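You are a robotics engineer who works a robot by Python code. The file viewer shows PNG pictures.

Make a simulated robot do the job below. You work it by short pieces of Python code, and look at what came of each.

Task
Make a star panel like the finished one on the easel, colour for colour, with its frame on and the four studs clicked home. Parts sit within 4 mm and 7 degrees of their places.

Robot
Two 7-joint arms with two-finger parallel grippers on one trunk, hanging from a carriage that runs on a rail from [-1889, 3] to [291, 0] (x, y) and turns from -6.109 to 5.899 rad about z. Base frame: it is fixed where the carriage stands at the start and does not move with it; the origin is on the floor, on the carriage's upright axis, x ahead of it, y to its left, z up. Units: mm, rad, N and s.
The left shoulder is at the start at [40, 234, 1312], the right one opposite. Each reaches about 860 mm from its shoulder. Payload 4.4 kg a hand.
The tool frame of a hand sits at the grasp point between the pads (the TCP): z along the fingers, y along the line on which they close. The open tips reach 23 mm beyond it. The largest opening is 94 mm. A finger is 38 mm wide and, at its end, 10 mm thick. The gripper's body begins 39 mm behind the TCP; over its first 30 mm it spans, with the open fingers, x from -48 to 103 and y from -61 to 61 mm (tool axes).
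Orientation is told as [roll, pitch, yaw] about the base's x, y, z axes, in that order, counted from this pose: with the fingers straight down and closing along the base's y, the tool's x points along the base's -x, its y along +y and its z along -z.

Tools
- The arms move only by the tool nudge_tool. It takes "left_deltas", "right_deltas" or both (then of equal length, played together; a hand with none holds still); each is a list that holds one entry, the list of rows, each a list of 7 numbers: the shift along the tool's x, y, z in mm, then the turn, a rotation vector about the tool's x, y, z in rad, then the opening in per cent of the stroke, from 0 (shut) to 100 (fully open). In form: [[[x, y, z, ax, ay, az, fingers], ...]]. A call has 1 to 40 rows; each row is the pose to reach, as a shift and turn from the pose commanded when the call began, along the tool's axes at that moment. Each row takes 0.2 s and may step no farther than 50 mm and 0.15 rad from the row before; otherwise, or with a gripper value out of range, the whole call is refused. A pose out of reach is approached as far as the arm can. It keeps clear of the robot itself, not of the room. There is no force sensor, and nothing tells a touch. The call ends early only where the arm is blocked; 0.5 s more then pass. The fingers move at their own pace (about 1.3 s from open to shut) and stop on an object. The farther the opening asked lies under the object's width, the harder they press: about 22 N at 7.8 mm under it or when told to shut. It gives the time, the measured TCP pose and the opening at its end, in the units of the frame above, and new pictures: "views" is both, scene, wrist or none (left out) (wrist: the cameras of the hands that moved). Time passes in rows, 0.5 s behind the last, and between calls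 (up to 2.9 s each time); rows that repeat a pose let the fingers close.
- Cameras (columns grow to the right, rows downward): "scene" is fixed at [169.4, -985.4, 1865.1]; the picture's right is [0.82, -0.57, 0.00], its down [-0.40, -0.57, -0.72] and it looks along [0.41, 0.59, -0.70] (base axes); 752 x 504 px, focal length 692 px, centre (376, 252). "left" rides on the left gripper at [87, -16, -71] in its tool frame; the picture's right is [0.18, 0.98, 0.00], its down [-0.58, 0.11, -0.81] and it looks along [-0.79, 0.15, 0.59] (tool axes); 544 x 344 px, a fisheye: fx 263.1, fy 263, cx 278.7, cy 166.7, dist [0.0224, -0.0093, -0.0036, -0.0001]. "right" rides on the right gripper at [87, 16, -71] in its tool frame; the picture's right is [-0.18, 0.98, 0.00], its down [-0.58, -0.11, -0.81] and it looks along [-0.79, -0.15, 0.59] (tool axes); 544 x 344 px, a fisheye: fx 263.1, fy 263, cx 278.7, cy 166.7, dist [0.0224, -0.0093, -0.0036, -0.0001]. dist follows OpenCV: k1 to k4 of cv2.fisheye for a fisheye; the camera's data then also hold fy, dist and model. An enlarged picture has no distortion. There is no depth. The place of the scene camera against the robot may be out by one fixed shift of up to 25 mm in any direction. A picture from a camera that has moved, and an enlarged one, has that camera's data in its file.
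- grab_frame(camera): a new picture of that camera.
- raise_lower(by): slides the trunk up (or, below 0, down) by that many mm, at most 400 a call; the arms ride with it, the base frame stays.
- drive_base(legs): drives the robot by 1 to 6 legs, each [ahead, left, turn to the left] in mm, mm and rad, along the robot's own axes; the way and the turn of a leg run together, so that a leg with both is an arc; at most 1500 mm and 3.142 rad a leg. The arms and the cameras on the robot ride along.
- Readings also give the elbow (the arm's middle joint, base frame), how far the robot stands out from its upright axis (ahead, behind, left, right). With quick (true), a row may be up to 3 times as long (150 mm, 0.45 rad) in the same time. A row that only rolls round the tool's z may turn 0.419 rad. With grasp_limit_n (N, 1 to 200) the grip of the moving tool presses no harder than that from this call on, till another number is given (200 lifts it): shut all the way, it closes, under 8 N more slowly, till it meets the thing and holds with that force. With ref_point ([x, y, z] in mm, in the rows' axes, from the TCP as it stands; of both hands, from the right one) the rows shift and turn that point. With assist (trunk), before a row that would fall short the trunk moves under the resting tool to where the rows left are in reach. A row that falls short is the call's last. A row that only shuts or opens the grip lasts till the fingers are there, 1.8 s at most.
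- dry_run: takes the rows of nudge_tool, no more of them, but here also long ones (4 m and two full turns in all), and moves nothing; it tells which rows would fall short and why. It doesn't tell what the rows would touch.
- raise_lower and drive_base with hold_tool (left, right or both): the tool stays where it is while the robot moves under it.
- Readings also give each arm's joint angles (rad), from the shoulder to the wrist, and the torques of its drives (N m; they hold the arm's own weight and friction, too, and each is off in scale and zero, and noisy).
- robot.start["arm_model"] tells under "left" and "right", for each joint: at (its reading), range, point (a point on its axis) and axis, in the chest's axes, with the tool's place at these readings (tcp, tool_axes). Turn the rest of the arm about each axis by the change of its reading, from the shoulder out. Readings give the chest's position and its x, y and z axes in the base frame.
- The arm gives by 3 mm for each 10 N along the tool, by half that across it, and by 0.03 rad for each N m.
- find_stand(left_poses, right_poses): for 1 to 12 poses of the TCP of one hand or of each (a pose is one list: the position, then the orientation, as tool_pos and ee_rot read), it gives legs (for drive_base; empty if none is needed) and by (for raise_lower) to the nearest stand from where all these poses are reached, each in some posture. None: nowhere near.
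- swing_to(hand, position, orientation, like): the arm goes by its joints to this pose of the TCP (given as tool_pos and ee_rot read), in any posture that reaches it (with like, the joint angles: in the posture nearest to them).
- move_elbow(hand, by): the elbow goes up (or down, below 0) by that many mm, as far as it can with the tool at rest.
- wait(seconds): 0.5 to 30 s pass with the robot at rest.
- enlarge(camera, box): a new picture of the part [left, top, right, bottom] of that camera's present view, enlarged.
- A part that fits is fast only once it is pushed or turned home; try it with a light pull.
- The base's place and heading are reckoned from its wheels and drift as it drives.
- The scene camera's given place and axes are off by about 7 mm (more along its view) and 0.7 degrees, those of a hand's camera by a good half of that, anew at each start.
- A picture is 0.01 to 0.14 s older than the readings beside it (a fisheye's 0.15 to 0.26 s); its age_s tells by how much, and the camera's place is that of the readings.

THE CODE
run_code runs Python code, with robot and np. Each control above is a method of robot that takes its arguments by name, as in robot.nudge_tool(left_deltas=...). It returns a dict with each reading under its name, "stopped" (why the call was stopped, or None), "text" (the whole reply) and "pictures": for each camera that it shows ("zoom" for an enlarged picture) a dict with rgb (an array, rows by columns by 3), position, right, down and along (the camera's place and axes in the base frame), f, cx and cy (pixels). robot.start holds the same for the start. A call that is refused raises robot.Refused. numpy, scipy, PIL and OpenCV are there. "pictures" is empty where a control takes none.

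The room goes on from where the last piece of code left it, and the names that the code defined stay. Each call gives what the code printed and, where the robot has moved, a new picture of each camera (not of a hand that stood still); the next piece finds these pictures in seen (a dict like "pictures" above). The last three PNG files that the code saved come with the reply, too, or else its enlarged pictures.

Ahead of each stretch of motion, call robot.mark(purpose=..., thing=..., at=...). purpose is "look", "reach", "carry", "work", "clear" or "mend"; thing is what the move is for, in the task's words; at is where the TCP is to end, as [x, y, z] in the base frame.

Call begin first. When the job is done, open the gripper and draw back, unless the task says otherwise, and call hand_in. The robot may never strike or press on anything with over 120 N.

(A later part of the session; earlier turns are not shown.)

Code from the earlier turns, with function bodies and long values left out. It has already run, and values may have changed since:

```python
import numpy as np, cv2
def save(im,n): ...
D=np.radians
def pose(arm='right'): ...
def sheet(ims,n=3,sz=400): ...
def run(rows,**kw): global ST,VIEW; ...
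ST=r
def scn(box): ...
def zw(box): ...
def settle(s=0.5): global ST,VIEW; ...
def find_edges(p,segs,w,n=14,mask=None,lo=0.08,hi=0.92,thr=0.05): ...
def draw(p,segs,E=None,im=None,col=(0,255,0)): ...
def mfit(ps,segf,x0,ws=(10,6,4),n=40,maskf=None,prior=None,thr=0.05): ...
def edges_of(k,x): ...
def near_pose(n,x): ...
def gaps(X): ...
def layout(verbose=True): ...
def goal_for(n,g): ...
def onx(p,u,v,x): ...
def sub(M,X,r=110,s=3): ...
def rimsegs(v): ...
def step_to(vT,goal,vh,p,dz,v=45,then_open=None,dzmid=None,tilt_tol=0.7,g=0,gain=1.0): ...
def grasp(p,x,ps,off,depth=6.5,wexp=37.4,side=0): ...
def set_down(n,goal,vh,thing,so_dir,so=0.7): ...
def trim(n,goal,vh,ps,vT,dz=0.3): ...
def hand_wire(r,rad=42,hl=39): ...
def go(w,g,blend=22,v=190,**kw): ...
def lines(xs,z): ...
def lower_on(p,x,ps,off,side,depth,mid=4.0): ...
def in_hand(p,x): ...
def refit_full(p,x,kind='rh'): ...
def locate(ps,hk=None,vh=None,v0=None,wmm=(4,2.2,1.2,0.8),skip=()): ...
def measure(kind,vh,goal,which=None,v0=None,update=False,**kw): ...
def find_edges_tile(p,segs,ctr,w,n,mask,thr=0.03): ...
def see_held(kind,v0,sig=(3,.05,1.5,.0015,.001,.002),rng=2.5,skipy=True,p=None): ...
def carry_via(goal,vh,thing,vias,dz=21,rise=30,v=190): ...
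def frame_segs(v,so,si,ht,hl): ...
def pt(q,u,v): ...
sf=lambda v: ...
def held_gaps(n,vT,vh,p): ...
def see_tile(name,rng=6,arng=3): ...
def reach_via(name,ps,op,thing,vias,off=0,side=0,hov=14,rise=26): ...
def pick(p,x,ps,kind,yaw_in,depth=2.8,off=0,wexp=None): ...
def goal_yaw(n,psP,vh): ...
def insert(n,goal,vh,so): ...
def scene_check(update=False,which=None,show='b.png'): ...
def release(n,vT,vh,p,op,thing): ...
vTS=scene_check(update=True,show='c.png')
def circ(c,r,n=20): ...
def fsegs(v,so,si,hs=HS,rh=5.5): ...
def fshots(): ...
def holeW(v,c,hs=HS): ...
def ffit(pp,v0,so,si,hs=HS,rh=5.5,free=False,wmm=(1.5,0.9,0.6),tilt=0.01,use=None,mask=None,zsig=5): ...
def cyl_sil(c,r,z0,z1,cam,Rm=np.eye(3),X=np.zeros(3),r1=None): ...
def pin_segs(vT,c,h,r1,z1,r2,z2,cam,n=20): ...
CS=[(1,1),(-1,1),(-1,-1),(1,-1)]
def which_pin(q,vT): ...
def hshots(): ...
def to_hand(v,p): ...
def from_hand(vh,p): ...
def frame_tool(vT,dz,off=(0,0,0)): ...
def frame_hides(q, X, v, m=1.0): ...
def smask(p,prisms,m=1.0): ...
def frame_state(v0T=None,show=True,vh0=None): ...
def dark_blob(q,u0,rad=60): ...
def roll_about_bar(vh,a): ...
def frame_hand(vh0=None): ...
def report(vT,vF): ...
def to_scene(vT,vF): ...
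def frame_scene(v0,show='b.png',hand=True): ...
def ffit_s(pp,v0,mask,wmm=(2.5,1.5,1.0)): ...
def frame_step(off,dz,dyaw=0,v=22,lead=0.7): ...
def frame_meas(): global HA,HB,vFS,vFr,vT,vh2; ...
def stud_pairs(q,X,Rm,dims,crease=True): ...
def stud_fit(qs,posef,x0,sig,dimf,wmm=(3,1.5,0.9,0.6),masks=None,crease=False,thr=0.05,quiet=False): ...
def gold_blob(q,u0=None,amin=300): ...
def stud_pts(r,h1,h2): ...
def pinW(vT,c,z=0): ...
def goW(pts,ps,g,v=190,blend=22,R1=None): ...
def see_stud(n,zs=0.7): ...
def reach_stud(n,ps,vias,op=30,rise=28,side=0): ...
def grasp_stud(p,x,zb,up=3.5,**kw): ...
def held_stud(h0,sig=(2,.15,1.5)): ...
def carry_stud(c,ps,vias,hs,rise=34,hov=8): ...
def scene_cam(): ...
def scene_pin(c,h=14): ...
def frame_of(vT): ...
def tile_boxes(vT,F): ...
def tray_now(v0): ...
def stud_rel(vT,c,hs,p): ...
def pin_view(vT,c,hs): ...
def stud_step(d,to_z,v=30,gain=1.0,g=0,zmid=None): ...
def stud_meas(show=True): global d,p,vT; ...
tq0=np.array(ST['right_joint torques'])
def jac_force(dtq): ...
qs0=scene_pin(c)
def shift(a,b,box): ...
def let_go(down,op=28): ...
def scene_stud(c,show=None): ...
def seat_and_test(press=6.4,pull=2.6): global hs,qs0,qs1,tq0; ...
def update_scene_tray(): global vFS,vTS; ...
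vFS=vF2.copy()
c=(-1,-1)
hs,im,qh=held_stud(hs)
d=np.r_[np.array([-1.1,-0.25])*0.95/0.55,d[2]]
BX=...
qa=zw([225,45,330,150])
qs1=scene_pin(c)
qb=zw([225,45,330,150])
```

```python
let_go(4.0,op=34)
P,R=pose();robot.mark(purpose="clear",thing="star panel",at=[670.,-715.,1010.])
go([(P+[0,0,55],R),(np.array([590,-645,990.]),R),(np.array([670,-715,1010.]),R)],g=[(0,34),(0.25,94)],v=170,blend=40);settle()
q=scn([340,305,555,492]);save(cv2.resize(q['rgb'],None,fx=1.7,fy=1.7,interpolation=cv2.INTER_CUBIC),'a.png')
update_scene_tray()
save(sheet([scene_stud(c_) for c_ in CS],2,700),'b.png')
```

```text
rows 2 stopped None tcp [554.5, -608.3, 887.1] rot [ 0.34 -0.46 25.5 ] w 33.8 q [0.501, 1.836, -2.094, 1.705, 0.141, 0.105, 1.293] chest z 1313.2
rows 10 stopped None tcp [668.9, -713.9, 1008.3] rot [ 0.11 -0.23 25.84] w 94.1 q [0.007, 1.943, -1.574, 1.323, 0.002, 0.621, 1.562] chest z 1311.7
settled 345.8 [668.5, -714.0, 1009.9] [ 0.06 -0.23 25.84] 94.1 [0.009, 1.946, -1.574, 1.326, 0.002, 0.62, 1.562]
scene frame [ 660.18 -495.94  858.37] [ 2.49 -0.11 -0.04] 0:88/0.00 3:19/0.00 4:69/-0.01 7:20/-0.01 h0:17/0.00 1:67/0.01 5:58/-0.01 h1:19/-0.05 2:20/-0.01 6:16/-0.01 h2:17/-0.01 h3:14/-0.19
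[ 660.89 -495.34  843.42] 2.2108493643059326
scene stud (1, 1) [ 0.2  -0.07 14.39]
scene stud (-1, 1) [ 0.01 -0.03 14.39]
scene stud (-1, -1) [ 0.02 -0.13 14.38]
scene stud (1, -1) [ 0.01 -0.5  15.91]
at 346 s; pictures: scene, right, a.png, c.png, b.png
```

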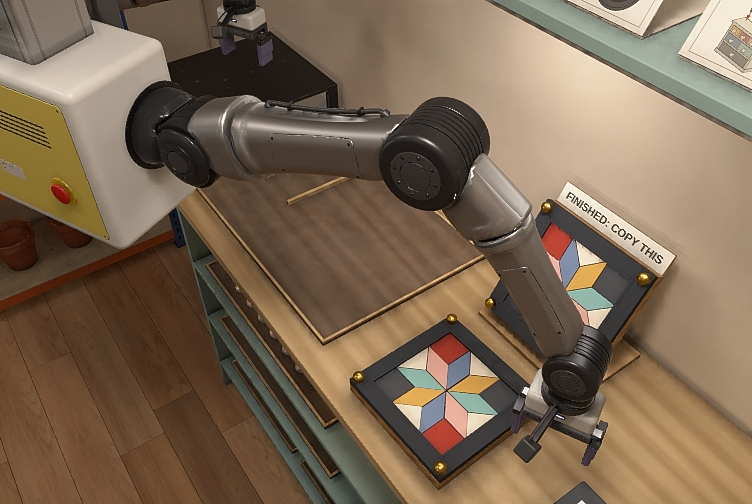

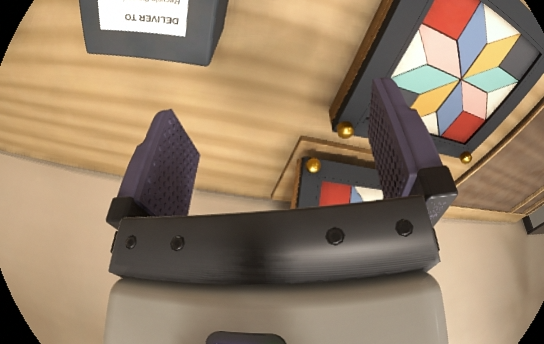

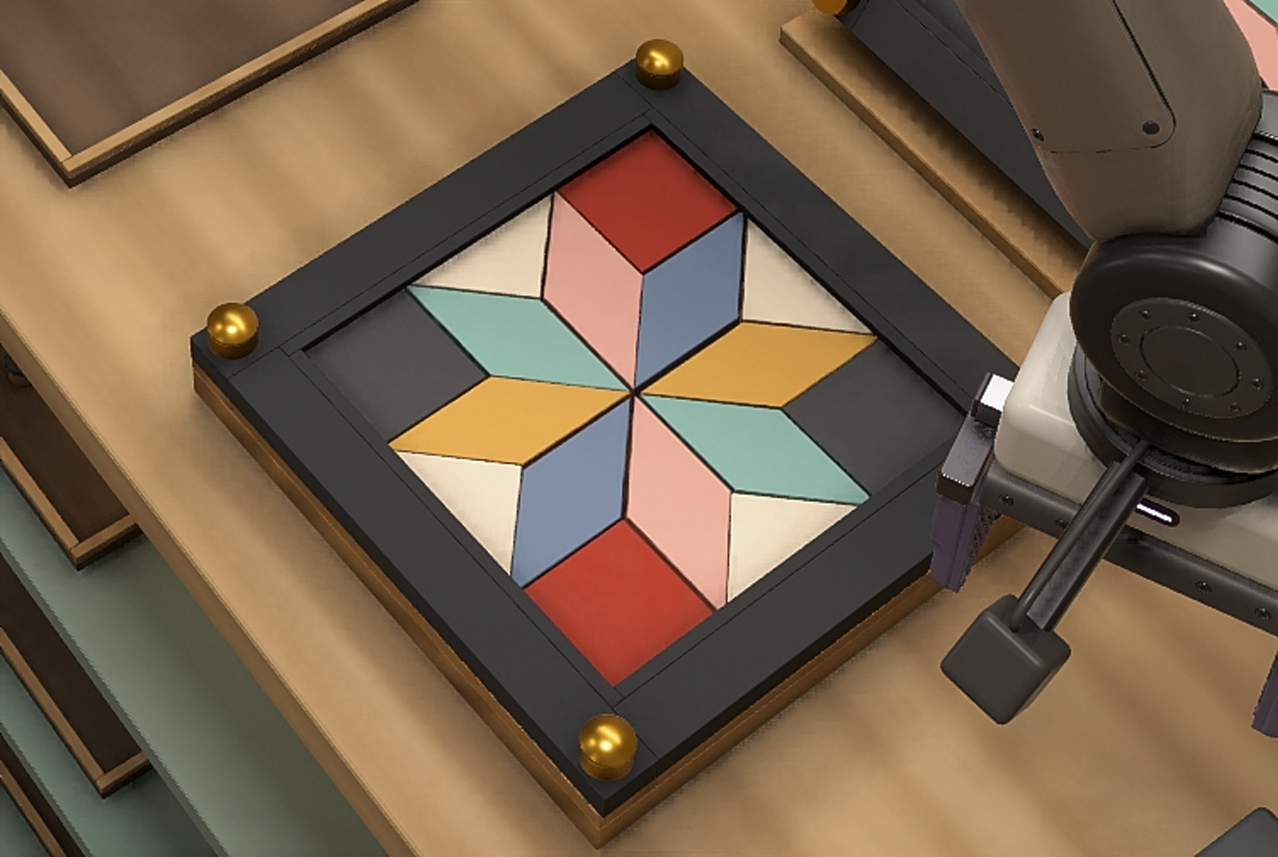

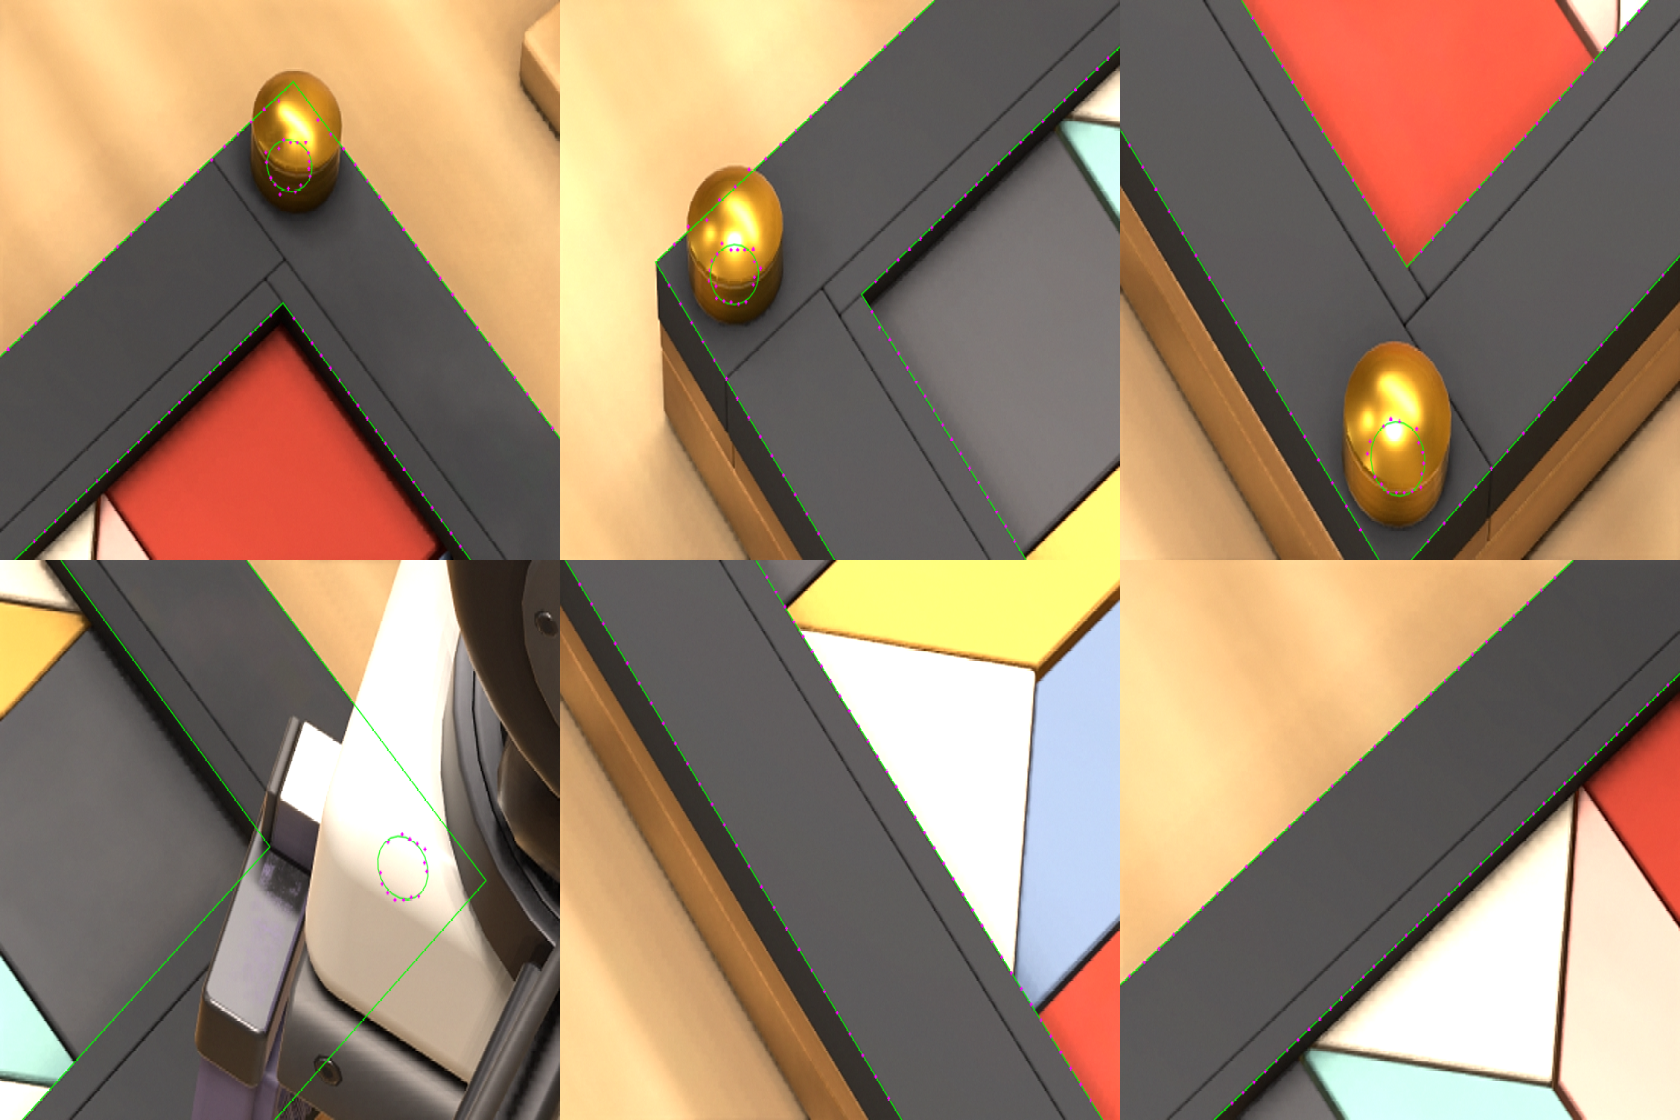

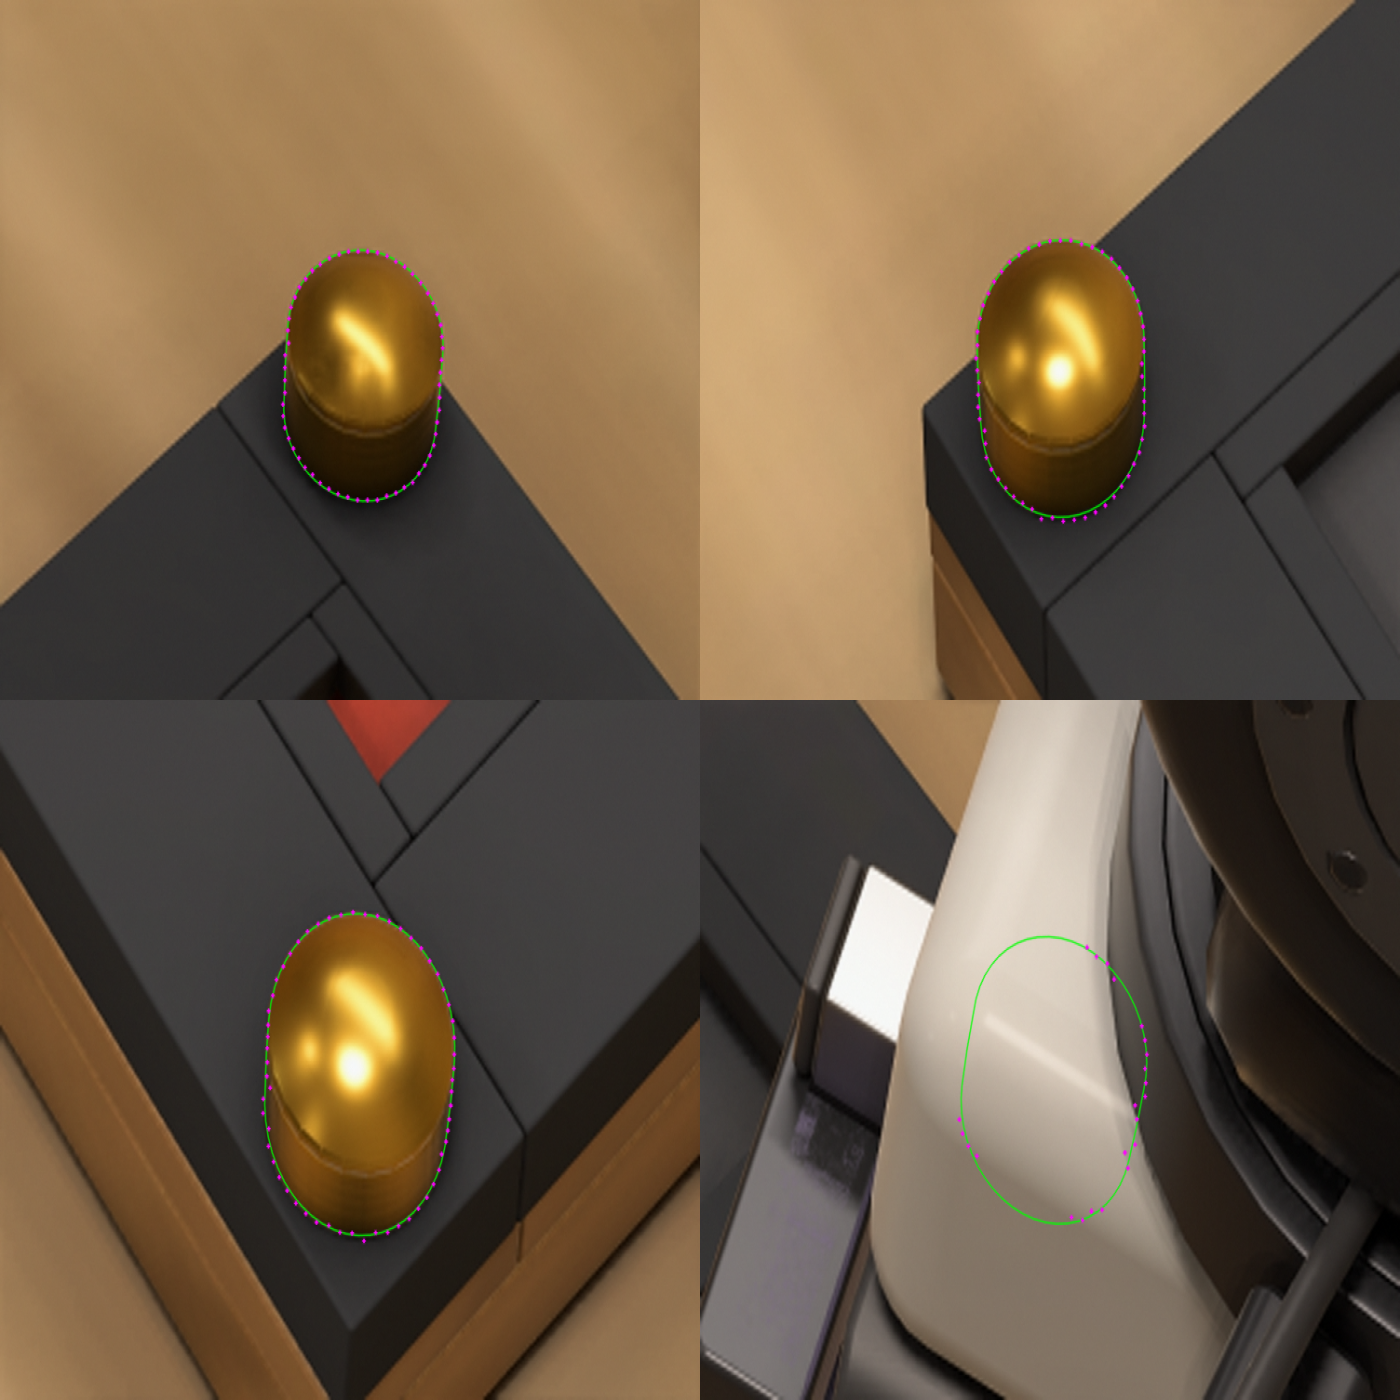

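```python
save(np.concatenate([zw([315,100,385,190])['rgb'],zw([380,0,544,170])['rgb'],zw([70,0,240,80])['rgb']],1),'a.png')
print(robot.start['pictures'].keys())
s0=robot.start['pictures']['scene']['rgb'];s1=robot.grab_frame(camera='scene')['pictures']['scene']['rgb']
save(np.concatenate([cv2.resize(s,None,fx=1.25,fy=1.25,interpolation=cv2.INTER_CUBIC) for s in(s0,s1)],1),'b.png')
vT,p,im=tray_now(np.array([660.2,-494.,845.3,D(2.3),D(-0.06),D(0.03)]));save(im,'c.png')
```

```text
dict_keys(['scene', 'right', 'left'])
loc [ 659.43 -491.64  843.52] 2.38 rh4:112/0.02 rh3:123/0.02 rh2:139/0.01 rh1:144/0.01 rh0:129/0.02 rh7:83/0.03 rh6:93/0.02 rh5:135/0.02 sq1:72/0.02 sq2:58/0.04 sq0:84/0.06 sq3:18/0.08 tr2:49/0.01 tr1:100/0.04 tr0:37/0.02 tr3:44/0.04
at 346 s; pictures: a.png, b.png, c.png
```

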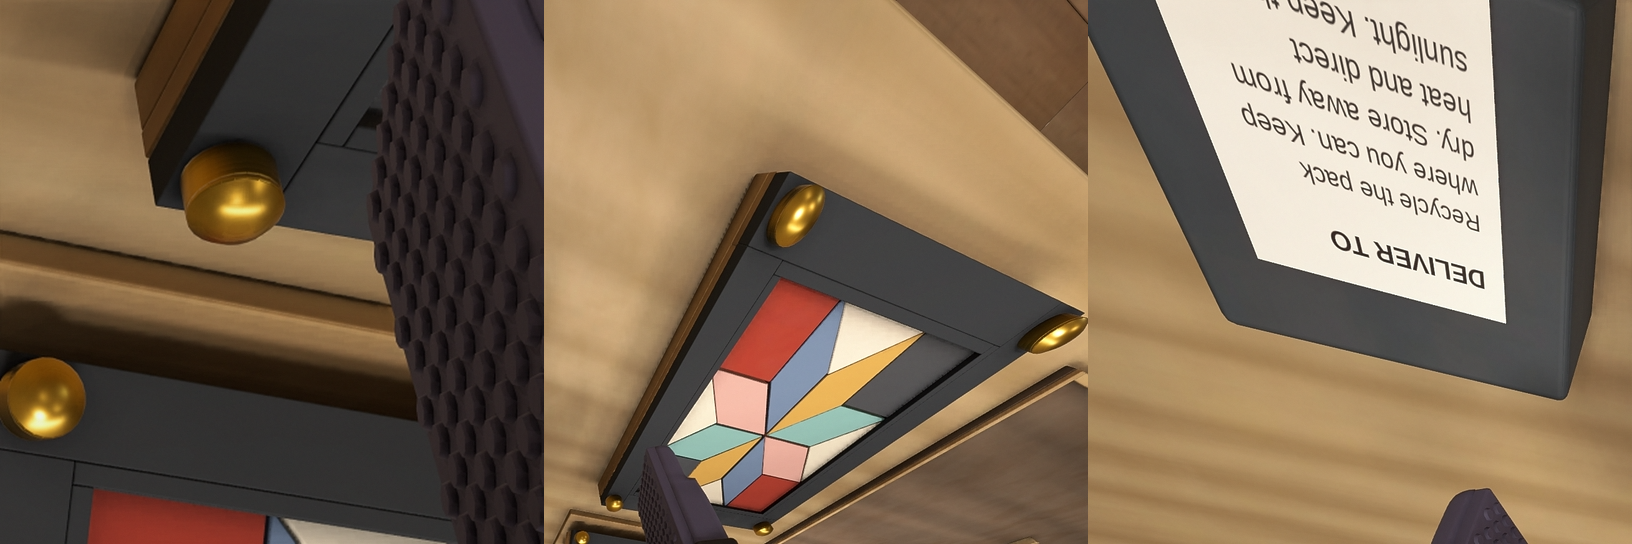

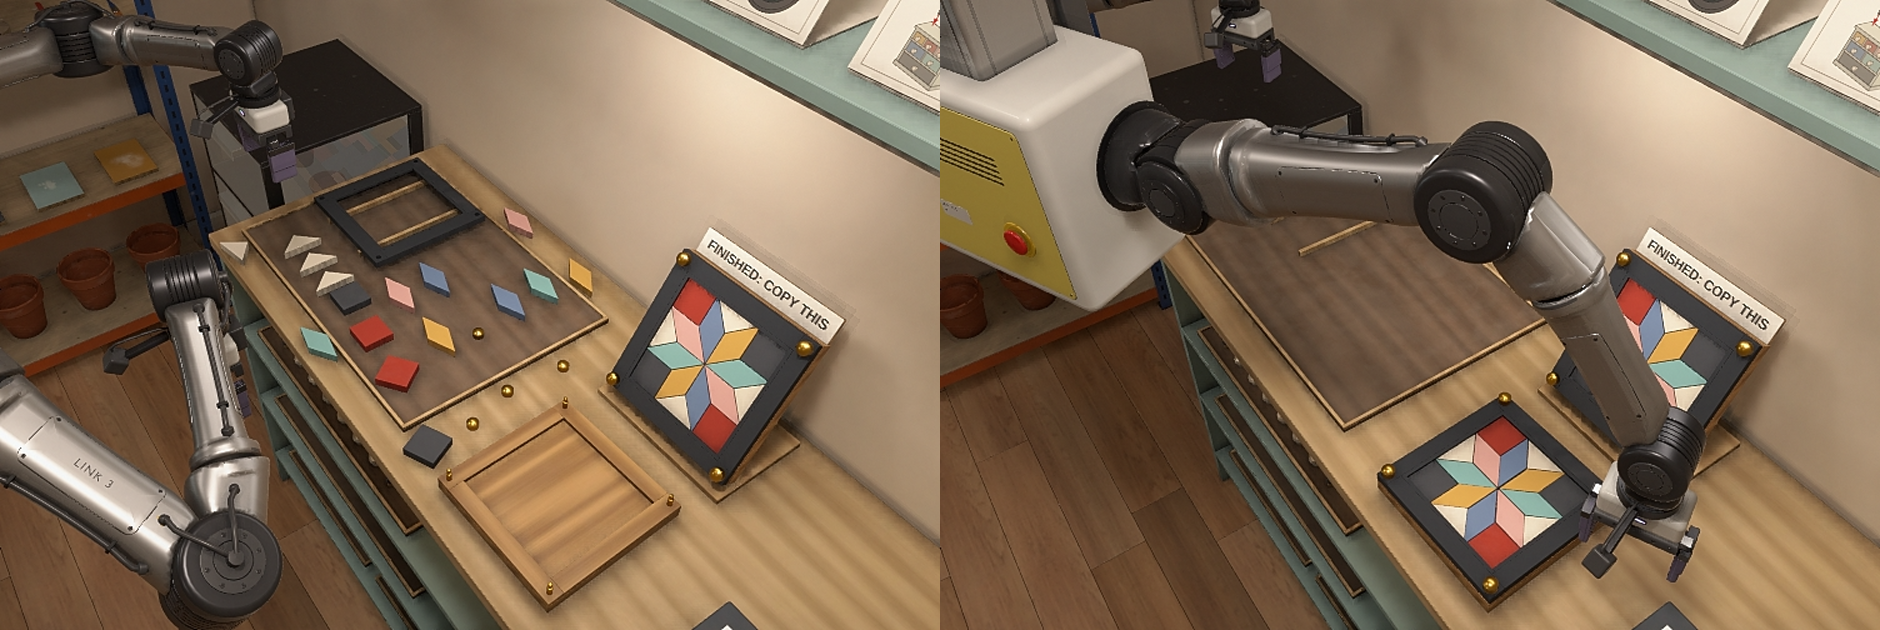

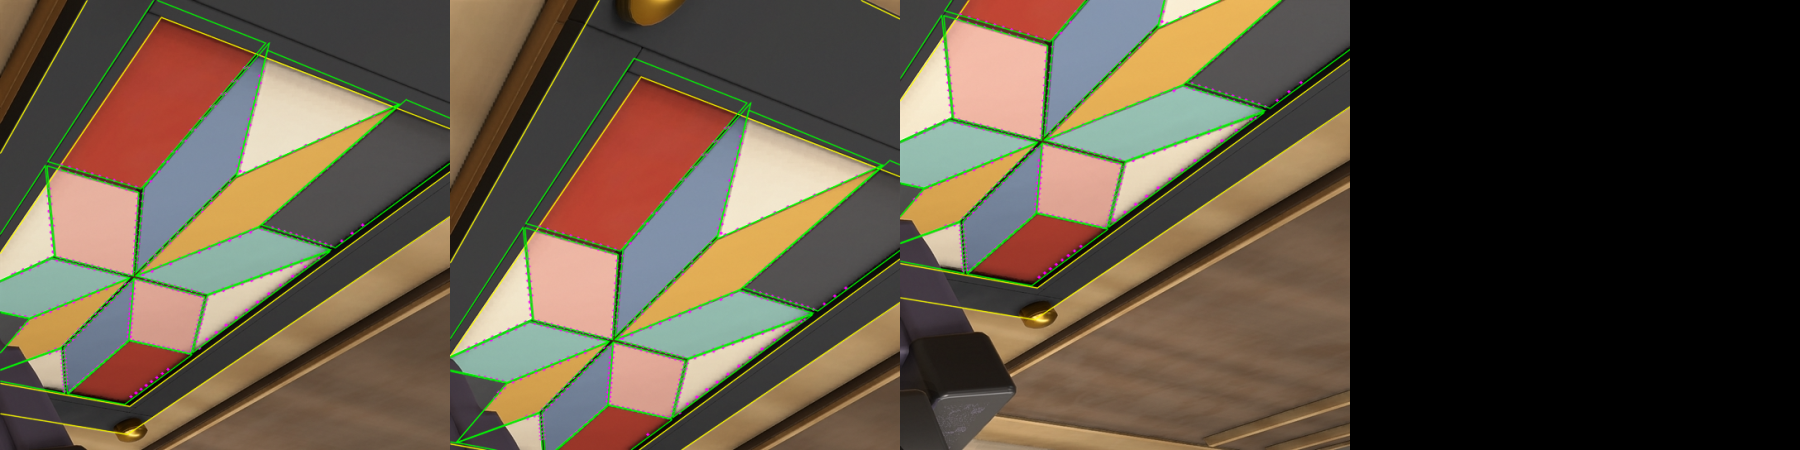

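Request:
hand_in()

```text
Handed in.
```

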